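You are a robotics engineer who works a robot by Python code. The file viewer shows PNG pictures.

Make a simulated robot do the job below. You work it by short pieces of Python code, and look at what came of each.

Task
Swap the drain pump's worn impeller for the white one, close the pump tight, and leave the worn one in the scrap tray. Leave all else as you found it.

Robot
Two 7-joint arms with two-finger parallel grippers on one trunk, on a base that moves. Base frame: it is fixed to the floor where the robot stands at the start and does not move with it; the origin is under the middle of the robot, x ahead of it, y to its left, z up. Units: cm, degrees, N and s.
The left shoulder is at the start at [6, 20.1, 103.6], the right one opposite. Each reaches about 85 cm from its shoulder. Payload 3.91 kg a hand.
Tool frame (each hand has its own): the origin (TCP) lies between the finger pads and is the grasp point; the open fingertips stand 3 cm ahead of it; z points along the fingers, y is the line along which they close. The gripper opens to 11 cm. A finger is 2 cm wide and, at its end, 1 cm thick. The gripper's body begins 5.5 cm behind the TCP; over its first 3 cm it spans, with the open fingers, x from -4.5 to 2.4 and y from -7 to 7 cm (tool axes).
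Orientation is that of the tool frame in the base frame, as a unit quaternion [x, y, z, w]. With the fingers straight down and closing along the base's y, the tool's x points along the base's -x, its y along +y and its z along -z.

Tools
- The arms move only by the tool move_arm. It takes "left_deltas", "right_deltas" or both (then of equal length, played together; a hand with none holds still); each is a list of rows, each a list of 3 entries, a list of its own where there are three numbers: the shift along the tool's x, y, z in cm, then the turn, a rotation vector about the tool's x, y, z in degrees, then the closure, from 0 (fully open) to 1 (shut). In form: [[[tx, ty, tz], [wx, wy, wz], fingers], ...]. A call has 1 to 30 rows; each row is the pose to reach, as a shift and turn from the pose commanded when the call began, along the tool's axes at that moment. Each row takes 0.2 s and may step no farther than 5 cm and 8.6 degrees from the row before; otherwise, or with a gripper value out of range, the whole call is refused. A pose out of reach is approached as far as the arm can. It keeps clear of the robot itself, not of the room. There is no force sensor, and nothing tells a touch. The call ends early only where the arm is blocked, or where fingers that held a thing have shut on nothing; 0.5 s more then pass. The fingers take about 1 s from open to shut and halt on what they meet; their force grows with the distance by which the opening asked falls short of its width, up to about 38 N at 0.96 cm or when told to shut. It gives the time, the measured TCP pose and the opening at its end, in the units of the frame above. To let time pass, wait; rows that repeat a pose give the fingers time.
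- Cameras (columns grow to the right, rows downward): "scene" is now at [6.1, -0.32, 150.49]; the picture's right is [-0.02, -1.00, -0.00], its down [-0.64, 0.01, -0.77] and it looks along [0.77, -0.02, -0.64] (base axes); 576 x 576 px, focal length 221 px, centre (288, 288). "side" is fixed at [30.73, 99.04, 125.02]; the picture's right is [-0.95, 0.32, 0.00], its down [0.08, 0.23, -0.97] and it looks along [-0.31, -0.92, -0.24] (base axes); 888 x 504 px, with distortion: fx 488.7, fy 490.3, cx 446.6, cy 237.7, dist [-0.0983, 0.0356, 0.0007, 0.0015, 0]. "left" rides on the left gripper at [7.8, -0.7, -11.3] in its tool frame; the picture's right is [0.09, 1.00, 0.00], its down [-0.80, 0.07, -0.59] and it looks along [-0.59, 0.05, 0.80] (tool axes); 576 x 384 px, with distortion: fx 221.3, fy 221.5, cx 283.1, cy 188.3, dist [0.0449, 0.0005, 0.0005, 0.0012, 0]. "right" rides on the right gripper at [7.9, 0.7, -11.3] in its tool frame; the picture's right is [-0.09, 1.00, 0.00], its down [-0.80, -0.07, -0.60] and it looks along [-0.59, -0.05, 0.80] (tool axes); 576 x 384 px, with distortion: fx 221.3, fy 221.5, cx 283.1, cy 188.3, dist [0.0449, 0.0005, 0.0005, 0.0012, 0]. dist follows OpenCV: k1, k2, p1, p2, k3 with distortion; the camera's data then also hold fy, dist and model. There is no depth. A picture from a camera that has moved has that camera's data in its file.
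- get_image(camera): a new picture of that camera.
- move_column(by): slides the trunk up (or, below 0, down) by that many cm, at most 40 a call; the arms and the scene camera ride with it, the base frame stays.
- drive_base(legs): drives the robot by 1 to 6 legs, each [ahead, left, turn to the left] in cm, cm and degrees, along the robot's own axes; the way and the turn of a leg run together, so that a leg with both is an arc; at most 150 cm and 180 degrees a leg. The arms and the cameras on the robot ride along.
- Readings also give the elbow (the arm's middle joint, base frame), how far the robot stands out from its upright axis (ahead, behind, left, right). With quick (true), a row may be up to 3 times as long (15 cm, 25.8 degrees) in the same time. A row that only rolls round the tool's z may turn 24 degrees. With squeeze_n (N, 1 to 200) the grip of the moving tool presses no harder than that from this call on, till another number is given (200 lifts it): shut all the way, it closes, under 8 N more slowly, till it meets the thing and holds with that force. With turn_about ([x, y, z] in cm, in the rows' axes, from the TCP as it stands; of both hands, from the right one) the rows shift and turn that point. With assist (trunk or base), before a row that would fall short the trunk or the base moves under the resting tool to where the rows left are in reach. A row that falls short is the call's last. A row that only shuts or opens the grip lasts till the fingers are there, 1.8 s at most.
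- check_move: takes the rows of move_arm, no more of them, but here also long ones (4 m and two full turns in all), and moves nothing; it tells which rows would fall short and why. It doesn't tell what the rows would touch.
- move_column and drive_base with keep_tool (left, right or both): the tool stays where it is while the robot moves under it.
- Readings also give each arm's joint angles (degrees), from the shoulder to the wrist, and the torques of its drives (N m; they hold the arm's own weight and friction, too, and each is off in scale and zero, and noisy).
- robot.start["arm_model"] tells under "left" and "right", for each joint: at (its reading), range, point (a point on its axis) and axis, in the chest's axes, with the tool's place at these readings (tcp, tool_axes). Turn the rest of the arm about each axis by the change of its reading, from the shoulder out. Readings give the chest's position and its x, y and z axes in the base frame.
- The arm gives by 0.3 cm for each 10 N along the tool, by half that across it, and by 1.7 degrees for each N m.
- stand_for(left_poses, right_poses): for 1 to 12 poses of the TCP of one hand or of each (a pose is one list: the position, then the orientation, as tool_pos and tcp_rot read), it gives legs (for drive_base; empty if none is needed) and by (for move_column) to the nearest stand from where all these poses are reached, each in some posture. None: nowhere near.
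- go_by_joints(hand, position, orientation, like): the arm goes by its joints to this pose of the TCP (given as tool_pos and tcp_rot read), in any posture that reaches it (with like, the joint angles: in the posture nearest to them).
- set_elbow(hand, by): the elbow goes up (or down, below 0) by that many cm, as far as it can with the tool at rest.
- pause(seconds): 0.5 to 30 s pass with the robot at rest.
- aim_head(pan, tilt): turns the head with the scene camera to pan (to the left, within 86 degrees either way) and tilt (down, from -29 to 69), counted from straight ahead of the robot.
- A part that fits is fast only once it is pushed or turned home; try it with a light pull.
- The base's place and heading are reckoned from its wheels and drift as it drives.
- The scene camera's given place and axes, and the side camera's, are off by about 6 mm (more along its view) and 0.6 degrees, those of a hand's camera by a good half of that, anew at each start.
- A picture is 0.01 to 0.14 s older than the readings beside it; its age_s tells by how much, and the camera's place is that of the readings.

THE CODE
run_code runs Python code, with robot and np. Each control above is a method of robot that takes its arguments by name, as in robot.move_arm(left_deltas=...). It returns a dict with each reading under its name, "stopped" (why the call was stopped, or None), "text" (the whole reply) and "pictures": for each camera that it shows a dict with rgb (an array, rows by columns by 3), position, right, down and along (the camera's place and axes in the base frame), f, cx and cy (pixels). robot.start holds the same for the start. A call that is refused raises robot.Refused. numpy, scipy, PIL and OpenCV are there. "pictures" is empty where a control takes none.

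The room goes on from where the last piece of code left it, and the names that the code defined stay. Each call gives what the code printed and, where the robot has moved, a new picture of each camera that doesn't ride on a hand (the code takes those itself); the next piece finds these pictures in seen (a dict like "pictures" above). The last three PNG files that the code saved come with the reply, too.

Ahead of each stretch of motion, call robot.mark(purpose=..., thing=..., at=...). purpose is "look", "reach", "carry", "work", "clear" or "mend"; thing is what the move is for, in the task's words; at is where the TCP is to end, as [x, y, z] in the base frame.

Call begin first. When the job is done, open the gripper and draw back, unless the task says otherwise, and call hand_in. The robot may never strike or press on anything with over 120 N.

Request:
begin()

```text
The code runs in /workdir/runs/start0.
time_s: 0.0
left_tool_pos: [30.56, -5.14, 118.78]
left_tcp_rot: [-0.001, 1.0, -0.001, 0.0]
left_opening: 11.01
left_joint angles: [-51.5, 22.4, 6.2, 79.2, -13.0, 95.5, 58.2]
left_joint torques: [-1.8, -7.71, 1.65, -5.78, 0.14, 0.05, 0.05]
left_elbow: [13.84, 21.45, 136.46]
right_tool_pos: [30.86, -36.49, 111.31]
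right_tcp_rot: [-0.001, 1.0, 0.002, -0.001]
right_opening: 10.99
right_joint angles: [-15.8, -11.0, -23.4, 101.9, -24.3, 85.9, -6.0]
right_joint torques: [-1.1, -1.59, 2.62, -5.72, -0.03, 0.02, 0.0]
right_elbow: [-0.23, -33.32, 134.04]
trunk travel left (down, up): [-48.0, 11.0]
robot x, y, heading: [0.19, 0.15, -0.0]
stands out: [35.6, 28.7, 29.8, 43.5]
chest position: [0.23, -0.06, 103.7]
chest axes: [[1.0, 0.0, -0.0009], [0.0, 1.0, 0.0009], [0.0009, -0.0009, 1.0]]
head pan, tilt: [-1.2, 39.7]
at 0 s; pictures: scene, side
```

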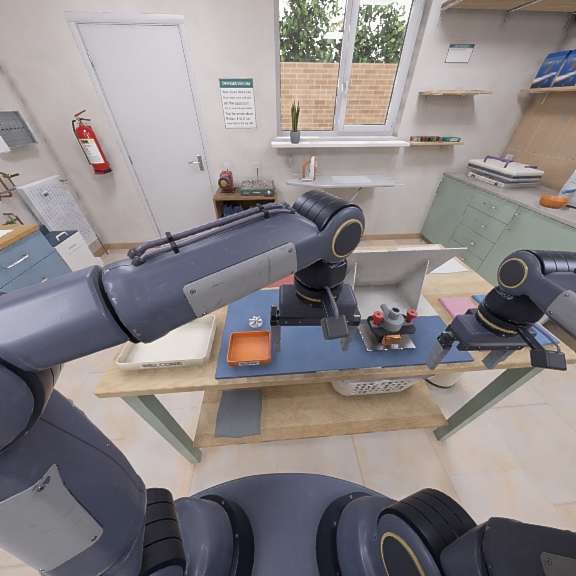

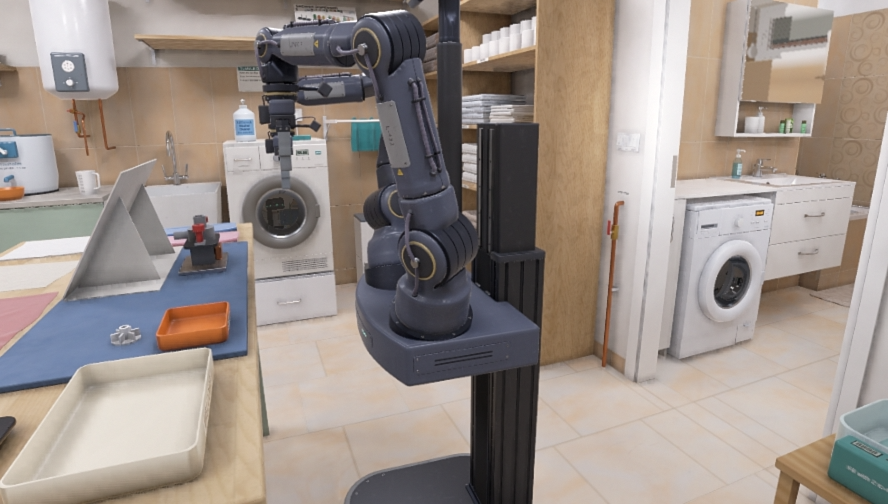

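```python
from PIL import Image
import cv2, json
print(robot.start.keys())
print(robot.start['arm_model'])
P={}
for c in ['scene','side','left','right']:
    r=robot.get_image(camera=c)
    P[c]=r['pictures'][c]
    print(c,{k:v for k,v in P[c].items() if k!='rgb'})
def crop(p,box,s,name):
    im=Image.fromarray(p['rgb'] if isinstance(p,dict) else p).crop(box)
    im=im.resize((int(im.width*s),int(im.height*s)),Image.BICUBIC); im.save(name)
crop(P['scene'],(200,230,490,410),4,'a.png')
crop(P['left'],(0,0,576,384),2,'b.png')
crop(P['right'],(0,0,576,384),2,'c.png')
```

```text
dict_keys(['stopped', 'text', 'time_s', 'left_tool_pos', 'left_tcp_rot', 'left_opening', 'left_joint angles', 'left_joint torques', 'left_elbow', 'right_tool_pos', 'right_tcp_rot', 'right_opening', 'right_joint angles', 'right_joint torques', 'right_elbow', 'trunk travel left (down, up)', 'robot x, y, heading', 'stands out', 'chest position', 'chest axes', 'head pan, tilt', 'pictures', 'arm_model'])
{'left': {'at': [-51.49, 22.4, 6.17, 79.23, -13.01, 95.54, 58.24], 'range': [[-129.0, 129.0], [-84.0, 118.0], [-147.0, 147.0], [2.0, 152.0], [-164.0, 164.0], [-115.0, 115.0], [-172.0, 172.0]], 'point': [[5.92, 14.7, -15.1], [5.91, 20.23, 0.01], [8.3, 20.61, 9.86], [13.9, 21.51, 32.83], [19.13, 13.06, 33.8], [30.24, -4.89, 35.88], [30.25, -4.9, 28.88]], 'axis': [[-0.0009, 0.3437, 0.9391], [0.7827, 0.5847, -0.2133], [-0.2364, -0.0377, -0.9709], [0.8401, 0.4942, -0.2238], [-0.5239, 0.8461, -0.0978], [0.8502, 0.5264, 0.0003], [-0.001, 0.001, 1.0]], 'slides': [False, False, False, False, False, False, False], 'tcp': [30.26, -4.91, 15.38], 'tool_axes': [[-1.0, -0.0001, -0.001], [-0.0001, 1.0, -0.001], [0.001, -0.001, -1.0]]}, 'right': {'at': [-15.81, -11.01, -23.35, 101.93, -24.28, 85.92, -5.98], 'range': [[-129.0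, 129.0], [-84.0, 118.0], [-147.0, 147.0], [2.0, 152.0], [-164.0, 164.0], [-115.0, 115.0], [-172.0, 172.0]], 'point': [[5.92, -14.54, -15.08], [5.91, -20.05, 0.05], [4.03, -23.95, 9.22], [-0.33, -33.05, 30.61], [9.57, -34.09, 29.91], [30.62, -36.3, 28.42], [30.63, -36.3, 21.42]], 'axis': [[0.0009, 0.3421, -0.9397], [-0.2728, 0.9041, 0.3289], [-0.1846, -0.3847, 0.9044], [0.1238, 0.9038, 0.4097], [0.9921, -0.104, -0.0703], [0.1042, 0.9946, -0.0006], [0.0008, -0.0007, -1.0]], 'slides': [False, False, False, False, False, False, False], 'tcp': [30.64, -36.31, 7.92], 'tool_axes': [[-1.0, 0.0, -0.0008], [0.0, 1.0, -0.0007], [0.0008, -0.0007, -1.0]]}}
scene {'position': array([  6.1 ,  -0.32, 150.49]), 'right': array([-2.030e-02, -9.998e-01, -9.000e-04]), 'down': array([-0.6399,  0.0137, -0.7683]), 'along': array([ 0.7682, -0.0151, -0.6401]), 'f': 221.1, 'cx': 288.0, 'cy': 288.0, 'age_s': 0.074}
side {'position': array([ 30.73,  99.04, 125.02]), 'right': array([-0.9488,  0.3158,  0.    ]), 'down': array([ 0.0765,  0.2298, -0.9702]), 'along': array([-0.3064, -0.9206, -0.2422]), 'f': 488.7, 'cx': 446.6, 'cy': 237.7, 'fy': 490.3, 'dist': array([-0.0983,  0.0356,  0.0007,  0.0015,  0.    ]), 'model': 'radial', 'age_s': 0.081}
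left {'position': array([ 22.62,  -5.71, 130.25]), 'right': array([-0.0878,  0.9961,  0.0018]), 'down': array([0.8014, 0.0695, 0.5942]), 'along': array([ 0.5917,  0.0537, -0.8044]), 'f': 221.3, 'cx': 283.1, 'cy': 188.3, 'fy': 221.5, 'dist': array([0.0449, 0.0005, 0.0005, 0.0012, 0.    ]), 'model': 'radial', 'age_s': 0.098}
right {'position': array([ 22.91, -35.81, 122.72]), 'right': array([0.0873, 0.9962, 0.0014]), 'down': array([ 0.8025, -0.0712,  0.5925]), 'along': array([ 0.5903, -0.0507, -0.8056]), 'f': 221.3, 'cx': 283.1, 'cy': 188.3, 'fy': 221.5, 'dist': array([0.0449, 0.0005, 0.0005, 0.0012, 0.    ]), 'model': 'radial', 'age_s': 0.096}
at 0 s; pictures: a.png, b.png, c.png
```

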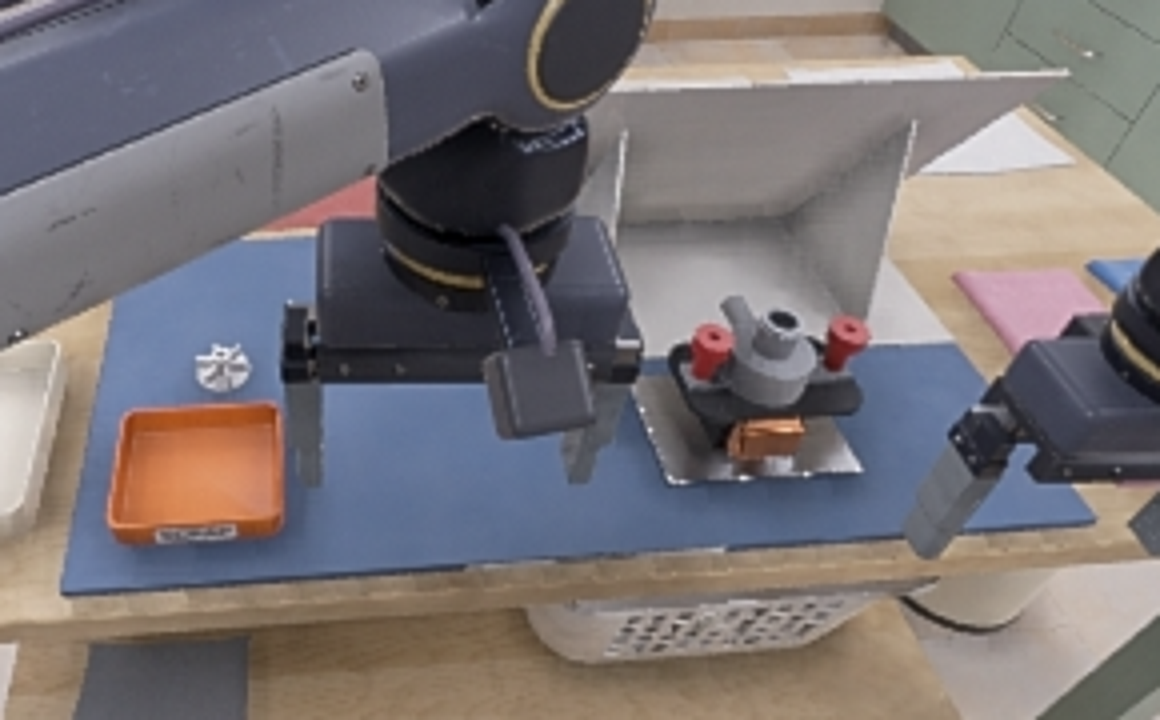

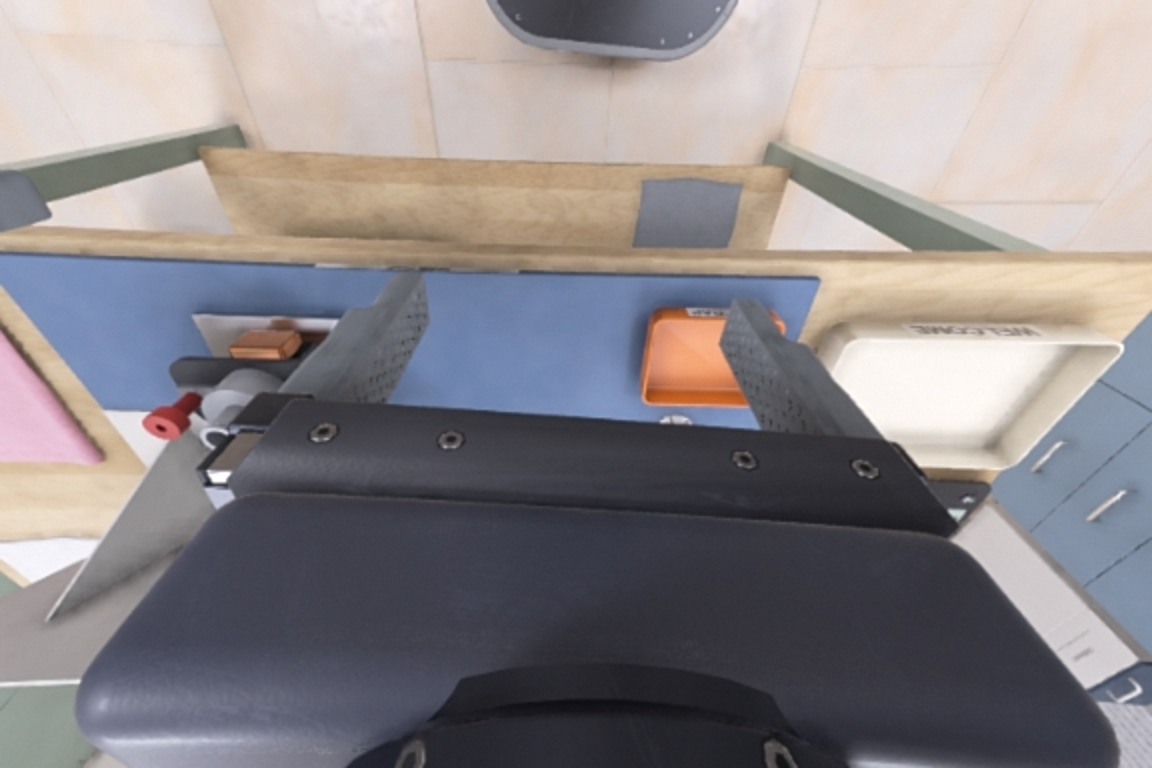

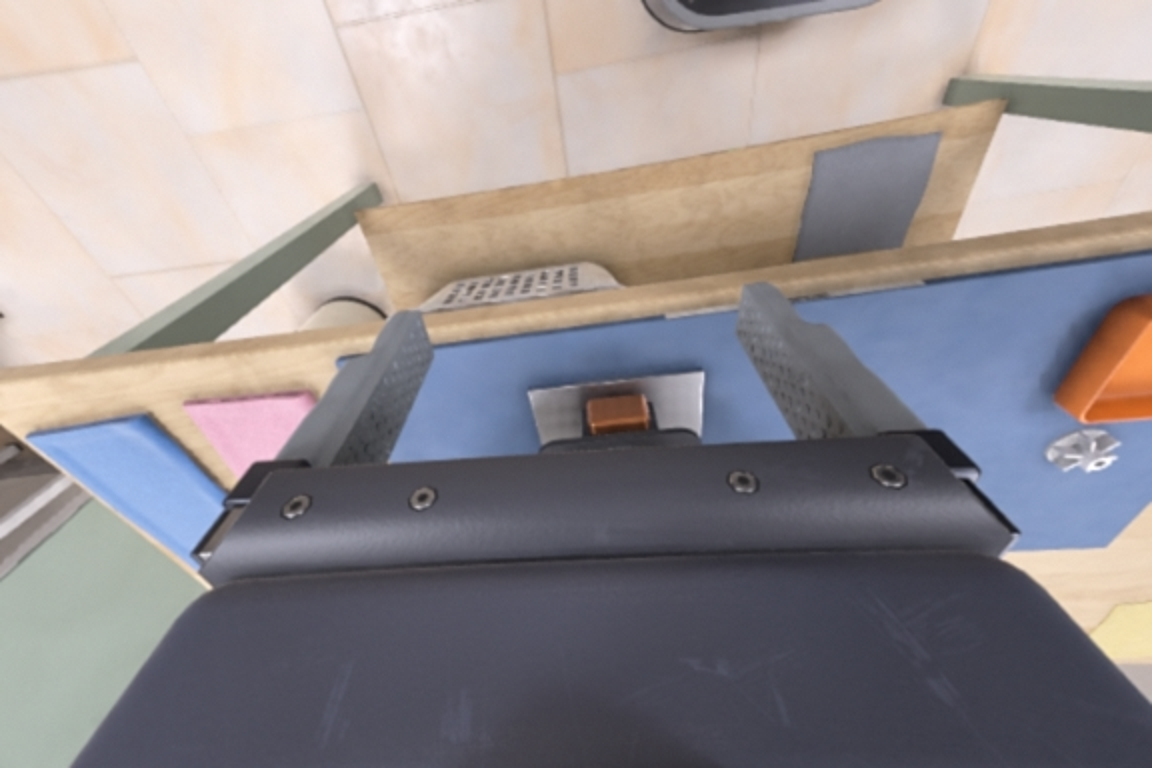

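```python
crop(P['scene'],(345,285,435,365),12,'a.png')
crop(P['side'],(150,195,260,290),10,'b.png')
crop(P['side'],(0,140,300,400),4,'c.png')
```

```text
at 0 s; pictures: a.png, b.png, c.png
```

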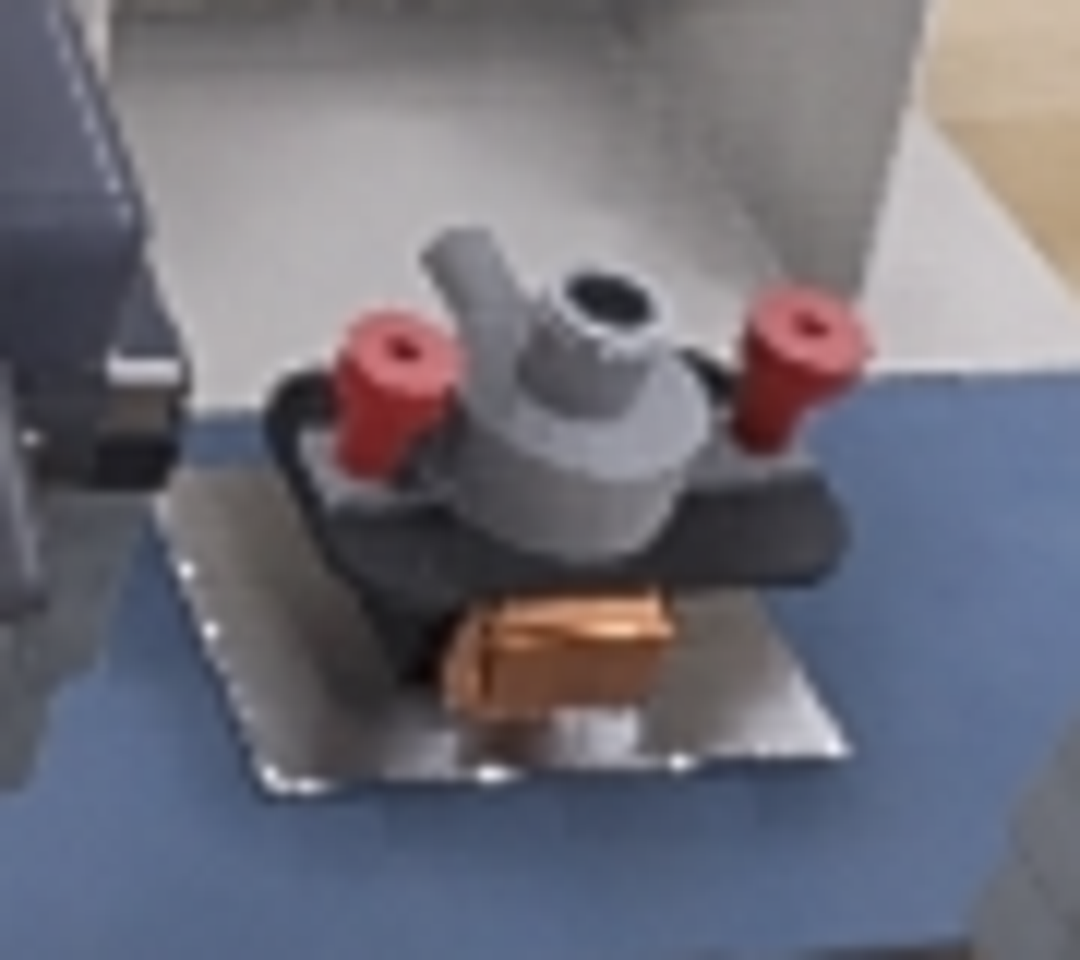

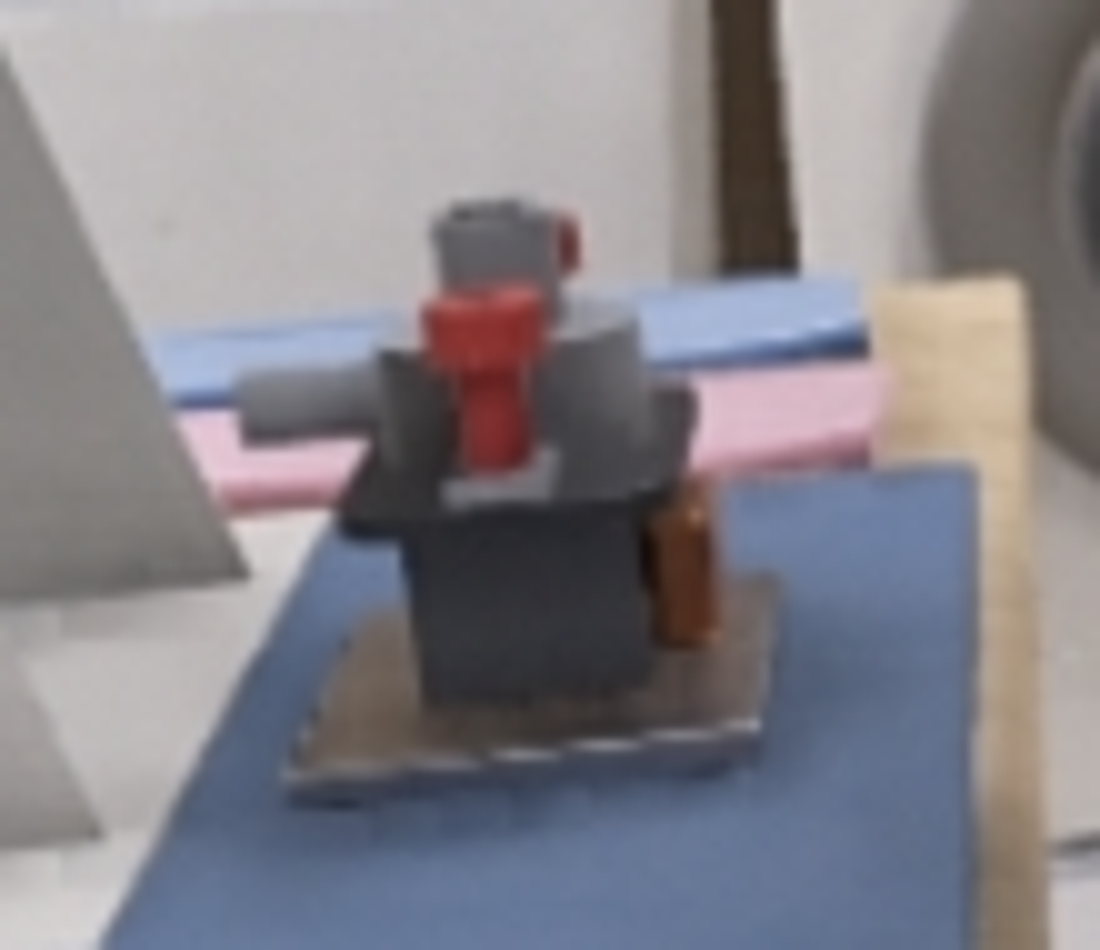

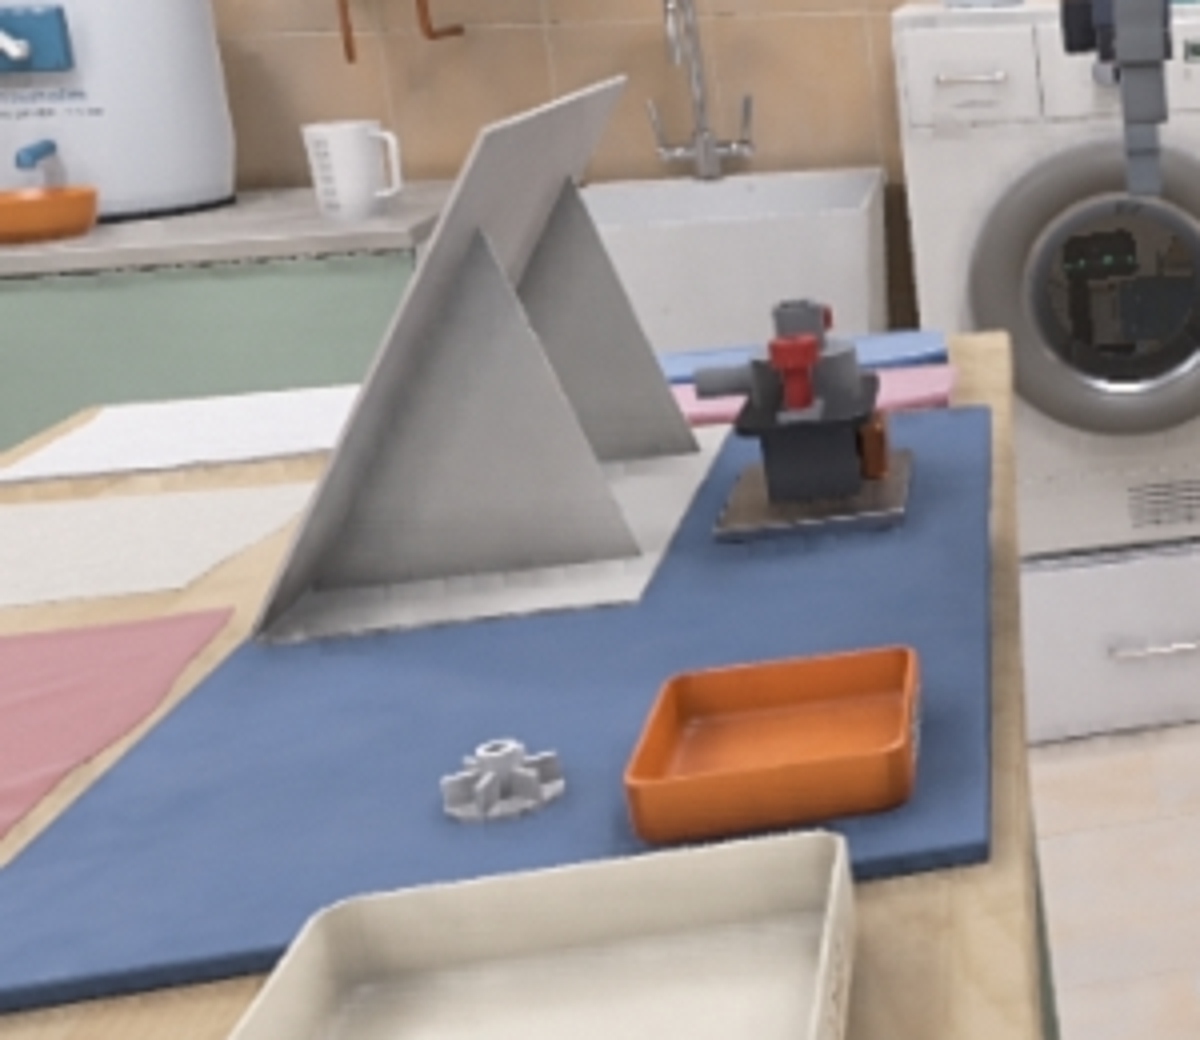

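```python
from scipy.spatial.transform import Rotation as Rot
def ray(p,u,v):
    K=np.array([[p['f'],0,p['cx']],[0,p.get('fy',p['f']),p['cy']],[0,0,1]])
    d=np.array(p.get('dist',np.zeros(5)),float)
    x,y=cv2.undistortPoints(np.array([[[u,v]]],float),K,d)[0,0]
    r=np.array(p['right'])*x+np.array(p['down'])*y+np.array(p['along'])
    return np.array(p['position'],float),r/np.linalg.norm(r)
def proj(p,X):
    X=np.atleast_2d(np.array(X,float))-p['position']
    c=np.stack([X@p['right'],X@p['down'],X@p['along']],1)
    K=np.array([[p['f'],0,p['cx']],[0,p.get('fy',p['f']),p['cy']],[0,0,1]])
    d=np.array(p.get('dist',np.zeros(5)),float)
    return cv2.projectPoints(c,np.zeros(3),np.zeros(3),K,d)[0][:,0]
def tri(*obs):
    A=np.zeros((3,3));b=np.zeros(3);R=[]
    for p,u,v in obs:
        o,r=ray(p,u,v);M=np.eye(3)-np.outer(r,r);A+=M;b+=M@o;R.append((o,M))
    X=np.linalg.solve(A,b)
    return X.round(2),[round(float(np.linalg.norm(M@(X-o))),2) for o,M in R]
def onz(p,u,v,z):
    o,r=ray(p,u,v);return (o+r*(z-o[2])/r[2]).round(2)
S,D,L,R_=P['scene'],P['side'],P['left'],P['right']
print('nutL',tri((S,345+402/12,285+350/12),(D,150+485/10,195+298/10)))
print('nutR',tri((S,345+808/12,285+322/12),(L,161/2,425/2)))
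print('inlet',tri((S,345+608/12,285+298/12),(D,150+492/10,195+210/10),(L,215/2,435/2)))
print('imp top',tri((S,200+222/4,230+360/4),(D,497/4,140+747/4),(R_,1101/2,463/2)))
print('plate FL',tri((S,345+272/12,285+785/12),(D,150+760/10,195+725/10),(R_,704/2,372/2)))
print('plate FR',tri((S,345+850/12,285+750/12),(D,150+780/10,195+570/10),(R_,528/2,390/2),(L,192/2,314/2)))
print('mat FL',tri((S,200+62/4,230+592/4),(D,988/4,140+845/4),(L,820/2,277/2)))
print('mat FR',tri((S,200+1095/4,230+520/4),(D,990/4,140+407/4),(R_,338/2,358/2)))
print('stand top R',tri((S,200+1068/4,230+73/4),(D,625/4,140+77/4)))
print('tray FL',tri((S,200+110/4,230+528/4),(D,912/4,140+740/4)))
print('tray BR',tri((S,200+278/4,230+404/4),(D,672/4,140+678/4),(L,643/2,403/2)))
```

```text
nutL (array([ 52.93, -29.42,  99.88]), [0.37, 0.37])
nutR (array([ 57.48, -43.5 ,  96.16]), [0.21, 0.21])
inlet (array([ 53.34, -34.39, 101.1 ]), [0.52, 0.32, 0.27])
imp top (array([59.81, 10.89, 91.31]), [0.66, 0.54, 0.8])
plate FL (array([ 47.1 , -25.91,  89.76]), [0.67, 0.65, 0.67])
plate FR (array([ 48.22, -41.98,  89.26]), [0.78, 0.43, 0.48, 0.39])
mat FL (array([39.28, 20.83, 88.26]), [0.55, 0.2, 0.44])
mat FR (array([ 44.29, -59.72,  87.51]), [0.52, 0.44, 0.47])
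stand top R (array([ 67.54, -59.21, 114.32]), [0.47, 0.47])
tray FL (array([42.43, 16.93, 91.6 ]), [0.34, 0.34])
tray BR (array([54.09,  5.47, 91.37]), [0.54, 0.36, 0.45])
at 0 s; pictures: none, as the robot has not moved
```

```python
P0=dict(P)
print('stand top L',onz(D,483/4,140+130/4,114.3),'base front',onz(L,620/2,55/2,25))
robot.mark(purpose="reach",thing="drain pump",at=[38.6,-23.1,118.8])
r=robot.drive_base(legs=[[8,-18,0]])
print(r['text'])
last=r
```

```text
stand top L [ 65.25 -18.42 114.3 ] base front [23.68  4.77 25.  ]
time_s: 1.9
left_tool_pos: [38.57, -23.56, 118.83]
left_tcp_rot: [-0.001, 1.0, 0.0, 0.0]
left_opening: 11.01
left_joint angles: [-51.5, 22.5, 6.2, 79.1, -13.0, 95.6, 58.2]
left_joint torques: [-1.92, -7.69, 1.76, -5.96, 0.12, 0.08, 0.05]
left_elbow: [22.09, 3.35, 136.64]
right_tool_pos: [38.94, -54.84, 111.32]
right_tcp_rot: [-0.002, 1.0, 0.002, -0.001]
right_opening: 10.99
right_joint angles: [-15.8, -10.9, -23.4, 101.8, -24.2, 86.0, -6.1]
right_joint torques: [-1.2, -1.47, 2.7, -5.76, -0.03, 0.05, 0.03]
right_elbow: [7.79, -51.6, 134.11]
trunk travel left (down, up): [-48.0, 11.0]
robot x, y, heading: [7.84, -18.76, -0.0]
stands out: [35.7, 28.7, 29.7, 43.6]
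chest position: [8.13, -18.52, 103.5]
chest axes: [[1.0, 0.0021, -0.001], [-0.0021, 1.0, 0.0011], [0.001, -0.0011, 1.0]]
head pan, tilt: [-1.2, 39.7]
at 2 s; pictures: scene, side
```

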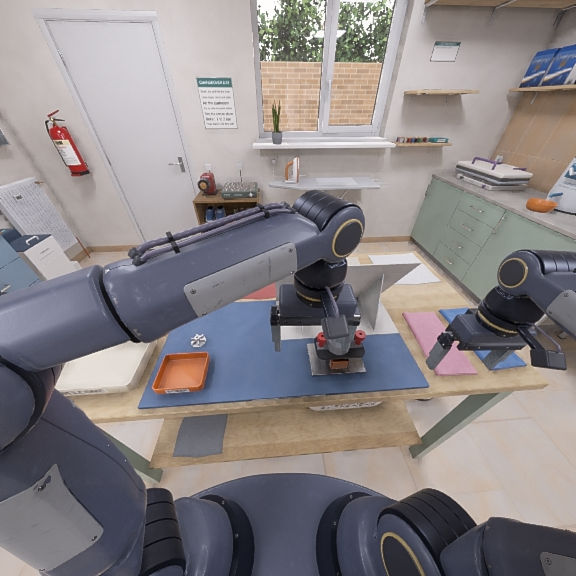

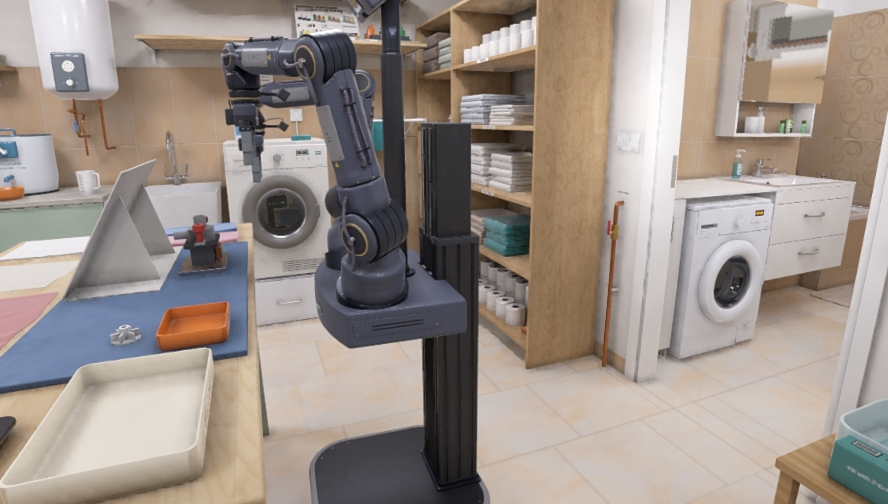

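```python
from scipy.spatial.transform import Slerp
R0=Rot.from_quat([0,1,0,0])
def RY(yaw): return Rot.from_euler('z',yaw,degrees=True)*R0
def yaw_of(R): return (R*R0.inv()).as_euler('zyx',degrees=True)
cmd={h:dict(p=np.array(last[h+'_tool_pos'],float),R=Rot.from_quat(last[h+'_tcp_rot']),g=0.0,yaw=0.0) for h in ['left','right']}
def G(op): return float(np.clip(1-op/11.0,0,1))
def rows_of(h,poses):
    c=cmd[h];out=[]
    for p,R,g in poses:
        out.append([[float(x) for x in c['R'].inv().apply(np.array(p)-c['p'])],[float(x) for x in (c['R'].inv()*R).as_rotvec(degrees=True)],float(g)])
    return out
def path(h,wps,step=3.5,rstep=8.0):
    """wps: (pos,yaw,closure[,step]); straight legs, fingers down"""
    c=cmd[h];p=c['p'].copy();y=c['yaw'];g=c['g'];out=[]
    for w in wps:
        p1=np.array(w[0],float) if w[0] is not None else p;y1=y if w[1] is None else w[1];g1=g if w[2] is None else w[2]
        st=w[3] if len(w)>3 else step
        n=max(1,int(np.ceil(max(np.linalg.norm(p1-p)/st,abs(y1-y)/rstep)-1e-6)))
        for i in range(1,n+1):
            t=i/n;out.append((p+(p1-p)*t,y+(y1-y)*t,g+(g1-g)*t))
        p,y,g=p1,y1,g1
    return out
LOG=[]
def show(r,h):
    print(h,'t',r['time_s'],'pos',r[h+'_tool_pos'],'cmd',cmd[h]['p'].round(2),'ypr',yaw_of(Rot.from_quat(r[h+'_tcp_rot'])).round(1),'cmdyaw',round(cmd[h]['yaw'],1),'open',r[h+'_opening'])
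    print('   q',r[h+'_joint angles'],'tq',r[h+'_joint torques'],'stopped',r['stopped'])
def play(left=None,right=None,verbose=True,**kw):
    global last
    seq={h:list(s) for h,s in (('left',left),('right',right)) if s}
    n=max(len(s) for s in seq.values())
    for h in seq: seq[h]+= [seq[h][-1]]*(n-len(seq[h]))
    for i in range(0,n,30):
        a={h+'_deltas':rows_of(h,[(p,RY(y),g) for p,y,g in s[i:i+30]]) for h,s in seq.items()}
        r=robot.move_arm(**a,**kw);last=r;LOG.append(r)
        for h,s in seq.items():
            p,y,g=s[i:i+30][-1];cmd[h].update(p=np.array(p),R=RY(y),g=g,yaw=y)
            if verbose: show(r,h)
        if r['stopped']:
            print(r['text']);raise RuntimeError('stopped')
    return r
def pic(c): return robot.get_image(camera=c)['pictures'][c]
s=path('left',[((53,-29.7,107.5),-86,G(5.5))])
print(robot.check_move(left_deltas=rows_of('left',[(p,RY(y),g) for p,y,g in s]))['text'])
robot.mark(purpose="reach",thing="left red nut of the pump",at=[53,-29.7,107.5])
r=play(left=s)
print(r['text'], r['pictures'].keys())
L1=pic('left');crop(L1,(0,0,576,384),2,'a.png')
```

```text
every row is in reach
left t 4.6 pos [52.95, -29.48, 107.59] cmd [ 53.  -29.7 107.5] ypr [-86.1   0.3   0.2] cmdyaw -86.0 open 5.47
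   q [-34.8, 48.5, 18.7, 62.5, -26.7, 87.4, -31.8] tq [-3.93, -14.07, 2.7, -5.58, 0.07, -0.03, 0.09] stopped None
time_s: 4.6
left_tool_pos: [52.95, -29.48, 107.59]
left_tcp_rot: [0.683, 0.731, 0.0, -0.003]
left_opening: 5.47
left_joint angles: [-34.8, 48.5, 18.7, 62.5, -26.7, 87.4, -31.8]
left_joint torques: [-3.93, -14.07, 2.7, -5.58, 0.07, -0.03, 0.09]
left_elbow: [34.65, -4.19, 129.49]
right_tool_pos: [38.93, -54.81, 111.33]
right_tcp_rot: [-0.002, 1.0, 0.002, -0.001]
right_opening: 10.99
right_joint angles: [-15.8, -11.1, -23.3, 101.9, -24.3, 86.0, -6.0]
right_joint torques: [-1.14, -2.03, 2.87, -5.52, -0.05, 0.09, 0.05]
right_elbow: [7.79, -51.6, 134.11]
left joints allow a turn about the tool's z of: [150.0, -240.0]
trunk travel left (down, up): [-48.0, 11.0]
robot x, y, heading: [7.83, -18.75, -0.0]
stands out: [50.7, 28.7, 29.7, 43.5]
chest position: [8.16, -18.5, 103.5]
chest axes: [[1.0, 0.0022, -0.0014], [-0.0022, 1.0, 0.0011], [0.0014, -0.0011, 1.0]]
head pan, tilt: [-1.2, 39.7] dict_keys([])
at 5 s; pictures: scene, side, a.png
```

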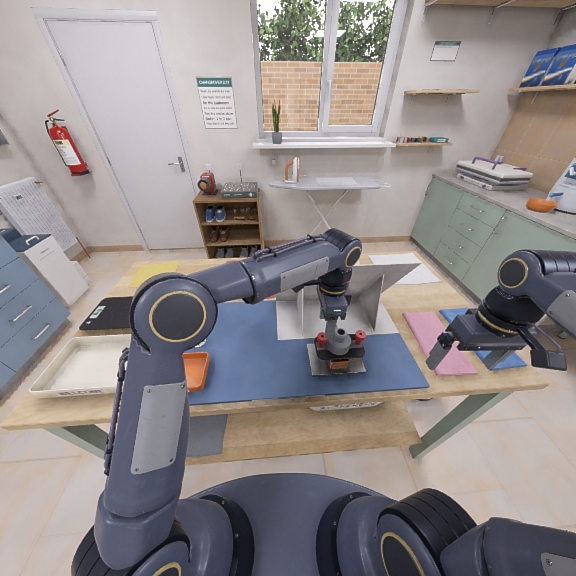

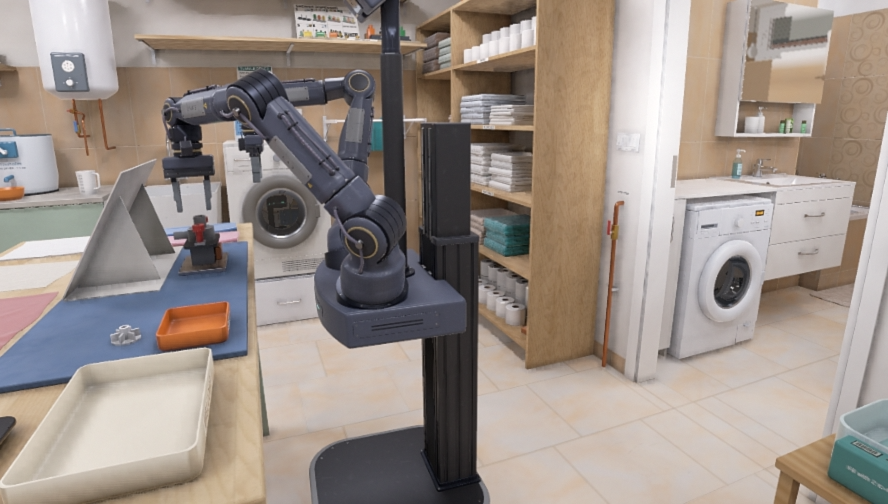

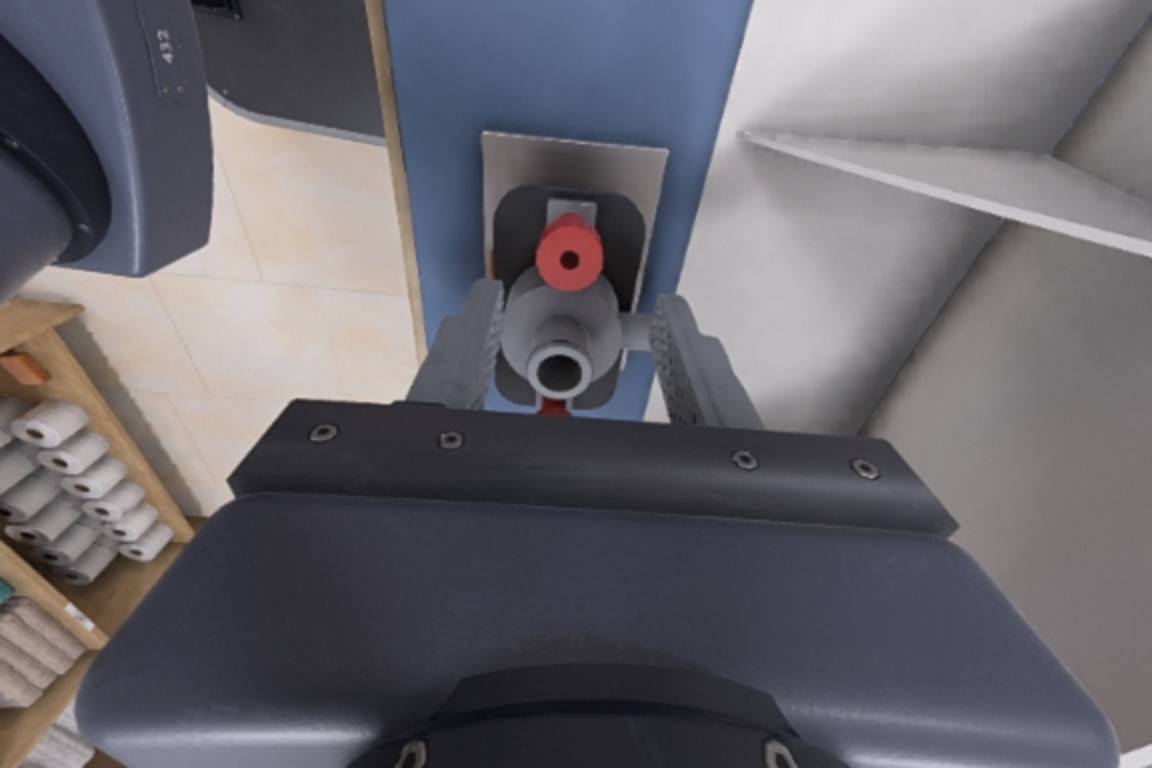

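```python
def avg(c,n=4):
    ps=[pic(c) for _ in range(n)];p=dict(ps[-1]);p['rgb']=np.mean([q['rgb'] for q in ps],0).round().astype(np.uint8);return p
S1=seen['scene'];D1=seen['side']
crop(L1,(230,55,350,215),7,'a.png')
crop(S1,(300,290,380,380),12,'b.png')
crop(D1,(140,140,250,280),8,'c.png')
print({k:v for k,v in L1.items() if k!='rgb'})
print({k:v for k,v in S1.items() if k!='rgb'})
```

```text
{'position': array([ 51.87, -21.71, 118.77]), 'right': array([ 0.9881,  0.1539, -0.0035]), 'down': array([ 0.126 , -0.795 ,  0.5933]), 'along': array([ 0.0886, -0.5868, -0.8049]), 'f': 221.3, 'cx': 283.1, 'cy': 188.3, 'fy': 221.5, 'dist': array([0.0449, 0.0005, 0.0005, 0.0012, 0.    ]), 'model': 'radial', 'age_s': 0.077}
{'position': array([ 14.23, -18.72, 150.49]), 'right': array([-0.0182, -0.9998, -0.0011]), 'down': array([-0.6403,  0.0125, -0.768 ]), 'along': array([ 0.7679, -0.0132, -0.6405]), 'f': 221.1, 'cx': 288.0, 'cy': 288.0, 'age_s': 0.086}
at 5 s; pictures: a.png, b.png, c.png
```

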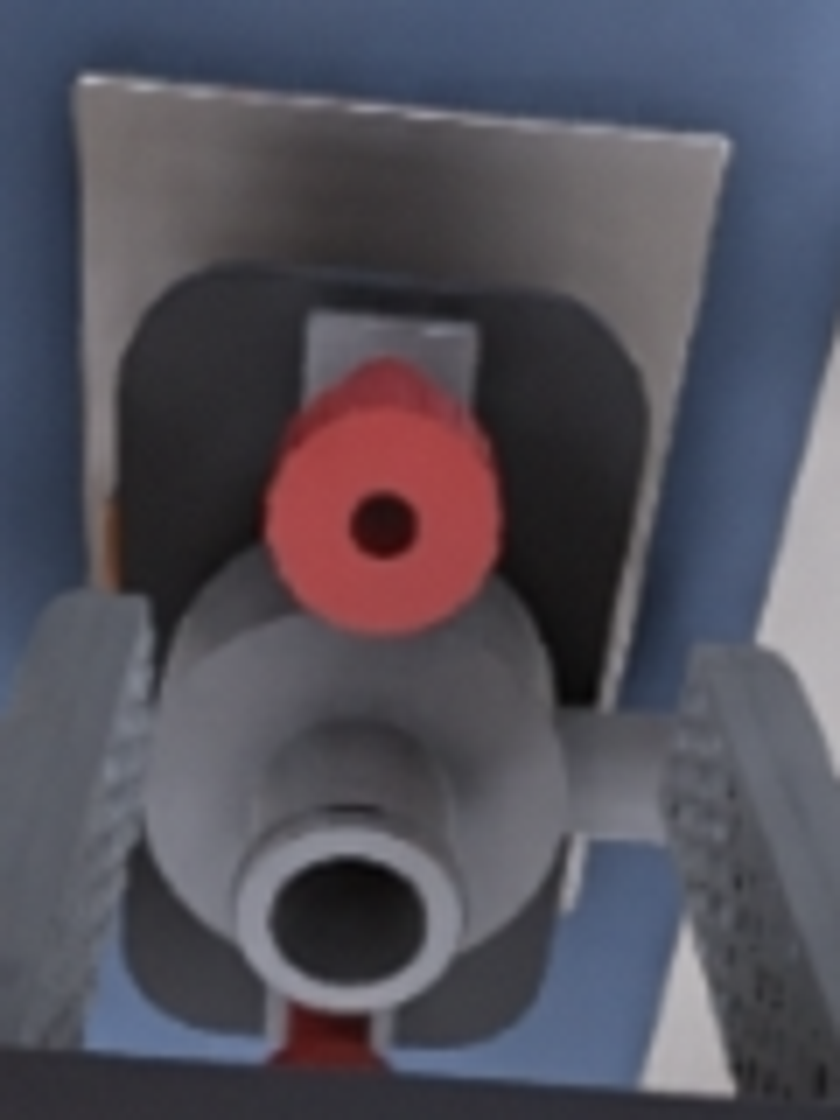

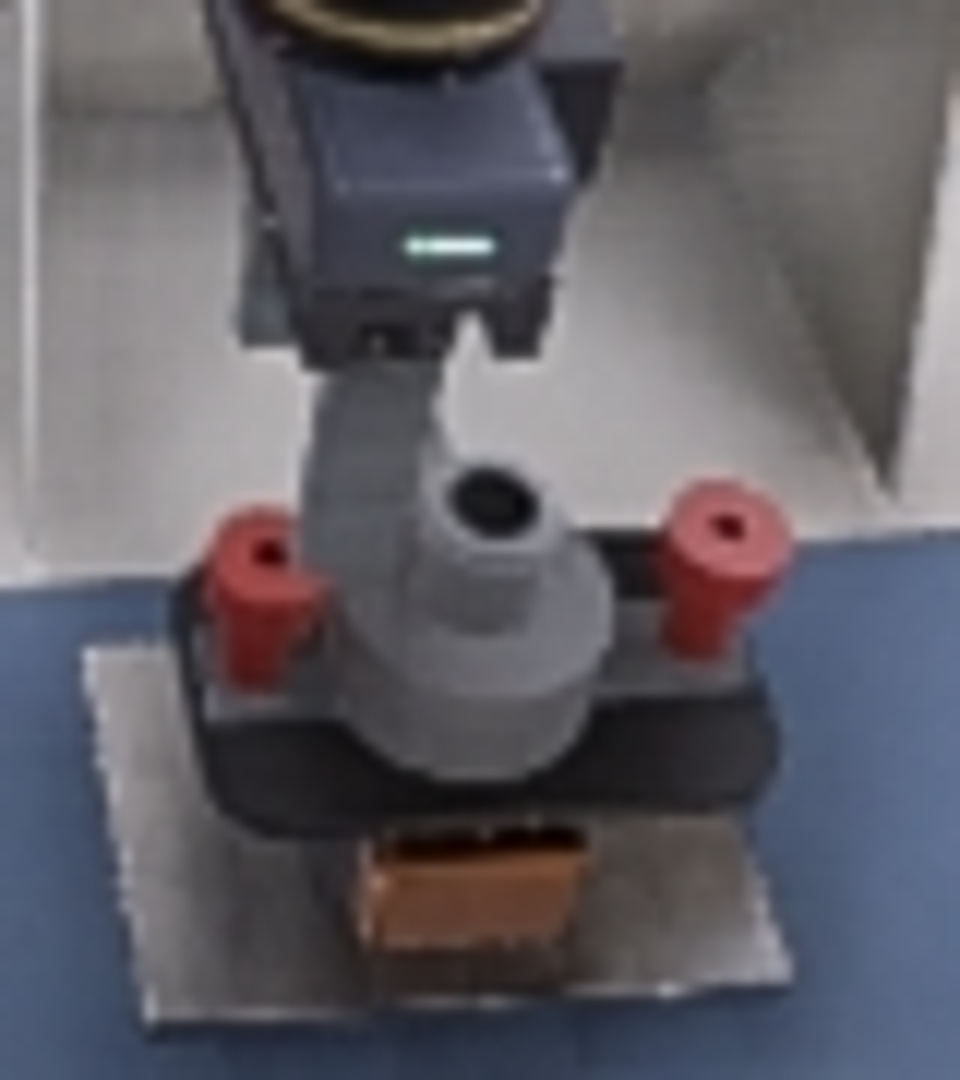

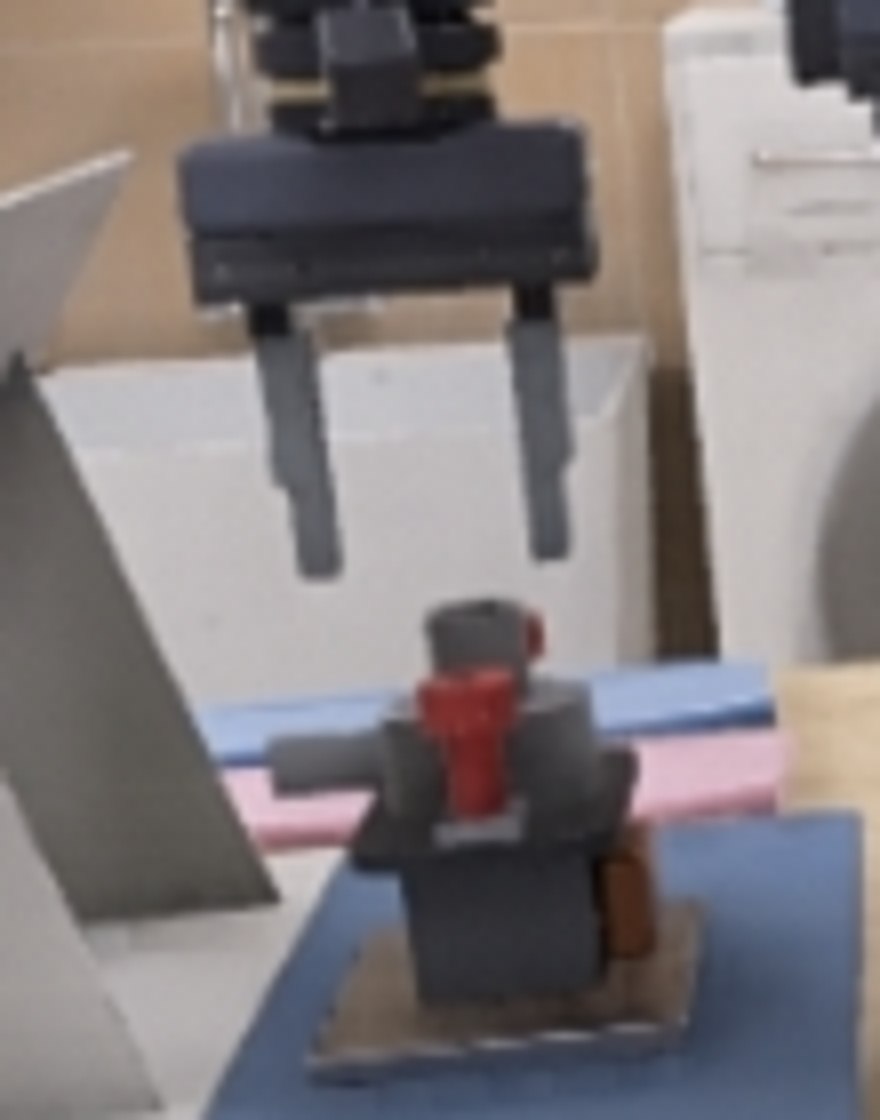

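```python
print(proj(D1,[52.95,-29.48,104.59]), (140+435/8,140+570/8))
off=proj(D1,[52.95,-29.48,104.59])[0]-np.array((140+435/8,140+569/8))
def d(u,v): return (D1,u+off[0],v+off[1])
print('nutL',tri((L1,230+384/7,55+524/7),d(140+467/8,140+678/8)))
print('inlet',tri((L1,230+349/7,55+919/7),d(140+473/8,140+608/8)))
print('plate FL',tri((L1,230+77/7,55+75/7),d(140+690/8,140+1020/8)))
print('plate BL',tri((L1,230+730/7,55+138/7),d(140+308/8,140+1060/8)))
print('ear FL',tri((L1,230+307/7,55+316/7),d(140+520/8,140+829/8)))
print('ear BL',tri((L1,230+478/7,55+330/7),d(140+436/8,140+833/8)))
print('nutL L1+S',tri((L1,230+384/7,55+524/7),(S1,300+267/12,290+553/12)))
print('inlet L1+L0',tri((L1,230+349/7,55+919/7),(P0['left'],215/2,435/2)))
for n,(u,v),z in [('nutL',(267,553),100),('nutR',(728,526),100),('inlet',(495,502),101.3)]:
    print(n,onz(S1,300+u/12,290+v/12,z))
for u,v in [(266,520),(502,525),(384,405),(384,637)]: print(onz(L1,230+u/7,55+v/7,100))
```

```text
[[194.95914844 204.96692381]] (194.375, 211.25)
nutL (array([ 52.64, -28.62, 101.3 ]), [0.39, 0.39])
inlet (array([ 52.98, -33.36, 102.64]), [0.35, 0.35])
plate FL (array([ 47.14, -26.39,  90.42]), [0.56, 0.56])
plate BL (array([ 57.91, -25.56,  90.58]), [0.33, 0.33])
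ear FL (array([ 51.46, -27.71,  96.65]), [0.37, 0.37])
ear BL (array([ 53.81, -27.47,  96.81]), [0.33, 0.33])
nutL L1+S (array([ 53.09, -28.96, 100.32]), [0.03, 0.03])
inlet L1+L0 (array([ 53.51, -34.53, 100.72]), [0.11, 0.11])
nutL [ 53.35 -29.06 100.  ]
nutR [ 53.94 -40.13 100.  ]
inlet [ 53.72 -34.32 101.3 ]
[ 51.63 -29.24 100.  ]
[ 54.57 -28.85 100.  ]
[ 52.87 -27.61 100.  ]
[ 53.35 -30.58 100.  ]
at 5 s; pictures: none, as the robot has not moved
```

```python
def tool(h,r=None):
    r=r or last;return np.array(r[h+'_tool_pos'],float),Rot.from_quat(r[h+'_tcp_rot'])
def hp(h,n=1):
    rs=[robot.get_image(camera=h) for _ in range(n)];p=dict(rs[-1]['pictures'][h])
    p['rgb']=np.mean([q['pictures'][h]['rgb'] for q in rs],0).round().astype(np.uint8)
    r=rs[-1] if h+'_tool_pos' in rs[-1] else last
    p['T']=tool(h,r);p['open']=r[h+'_opening'];p['cmd']=(cmd[h]['p'].copy(),cmd[h]['yaw']);p['h']=h
    return p
def overlay(p,box,s,name,pts=(),col=(0,255,0)):
    im=Image.fromarray(p['rgb']).crop(box);im=np.array(im.resize((int(im.width*s),int(im.height*s)),Image.BICUBIC))
    if len(pts):
        for u,v in proj(p,np.array(pts)):
            cv2.circle(im,(int(round((u-box[0])*s)),int(round((v-box[1])*s))),2,col,-1)
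    Image.fromarray(im).save(name)
print(robot.get_image(camera='left').keys())
L1=hp('left',4)
t,R=L1['T'];o=L1['open']/2
pts=[t+R.apply([x,sg*(o+dy),z]) for x in(-1,1) for sg in(-1,1) for dy in (0,1) for z in (3,2,1,0,-1,-2,-3)]
overlay(L1,(190,90,400,230),6,'a.png',pts)
print(R.inv().apply(L1['position']-t),[R.inv().apply(L1[k]).round(4) for k in('right','down','along')])
L0=dict(P0['left']);L0['T']=tool('left',robot.start);L0['open']=11.0;L0['h']='left'
t,R=L0['T'];o=5.5
pts=[t+R.apply([x,sg*(o+dy),z]) for x in(-1,1) for sg in(-1,1) for dy in (0,1) for z in (3,2,1,0,-1,-2,-3)]
overlay(L0,(100,110,500,280),4,'b.png',pts)
Rr0=hp('right',4)
t,R=Rr0['T'];o=5.5
pts=[t+R.apply([x,sg*(o+dy),z]) for x in(-1,1) for sg in(-1,1) for dy in (0,1) for z in (3,2,1,0,-1,-2,-3)]
overlay(Rr0,(90,120,520,300),4,'c.png',pts)
```

```text
dict_keys(['stopped', 'text', 'taken', 'pictures'])
[  7.87426595  -0.59629773 -11.14325199] [array([ 8.650e-02,  9.963e-01, -2.000e-04]), array([-0.7991,  0.0694, -0.5971]), array([-0.595 ,  0.0519,  0.8021])]
at 5 s; pictures: a.png, b.png, c.png
```

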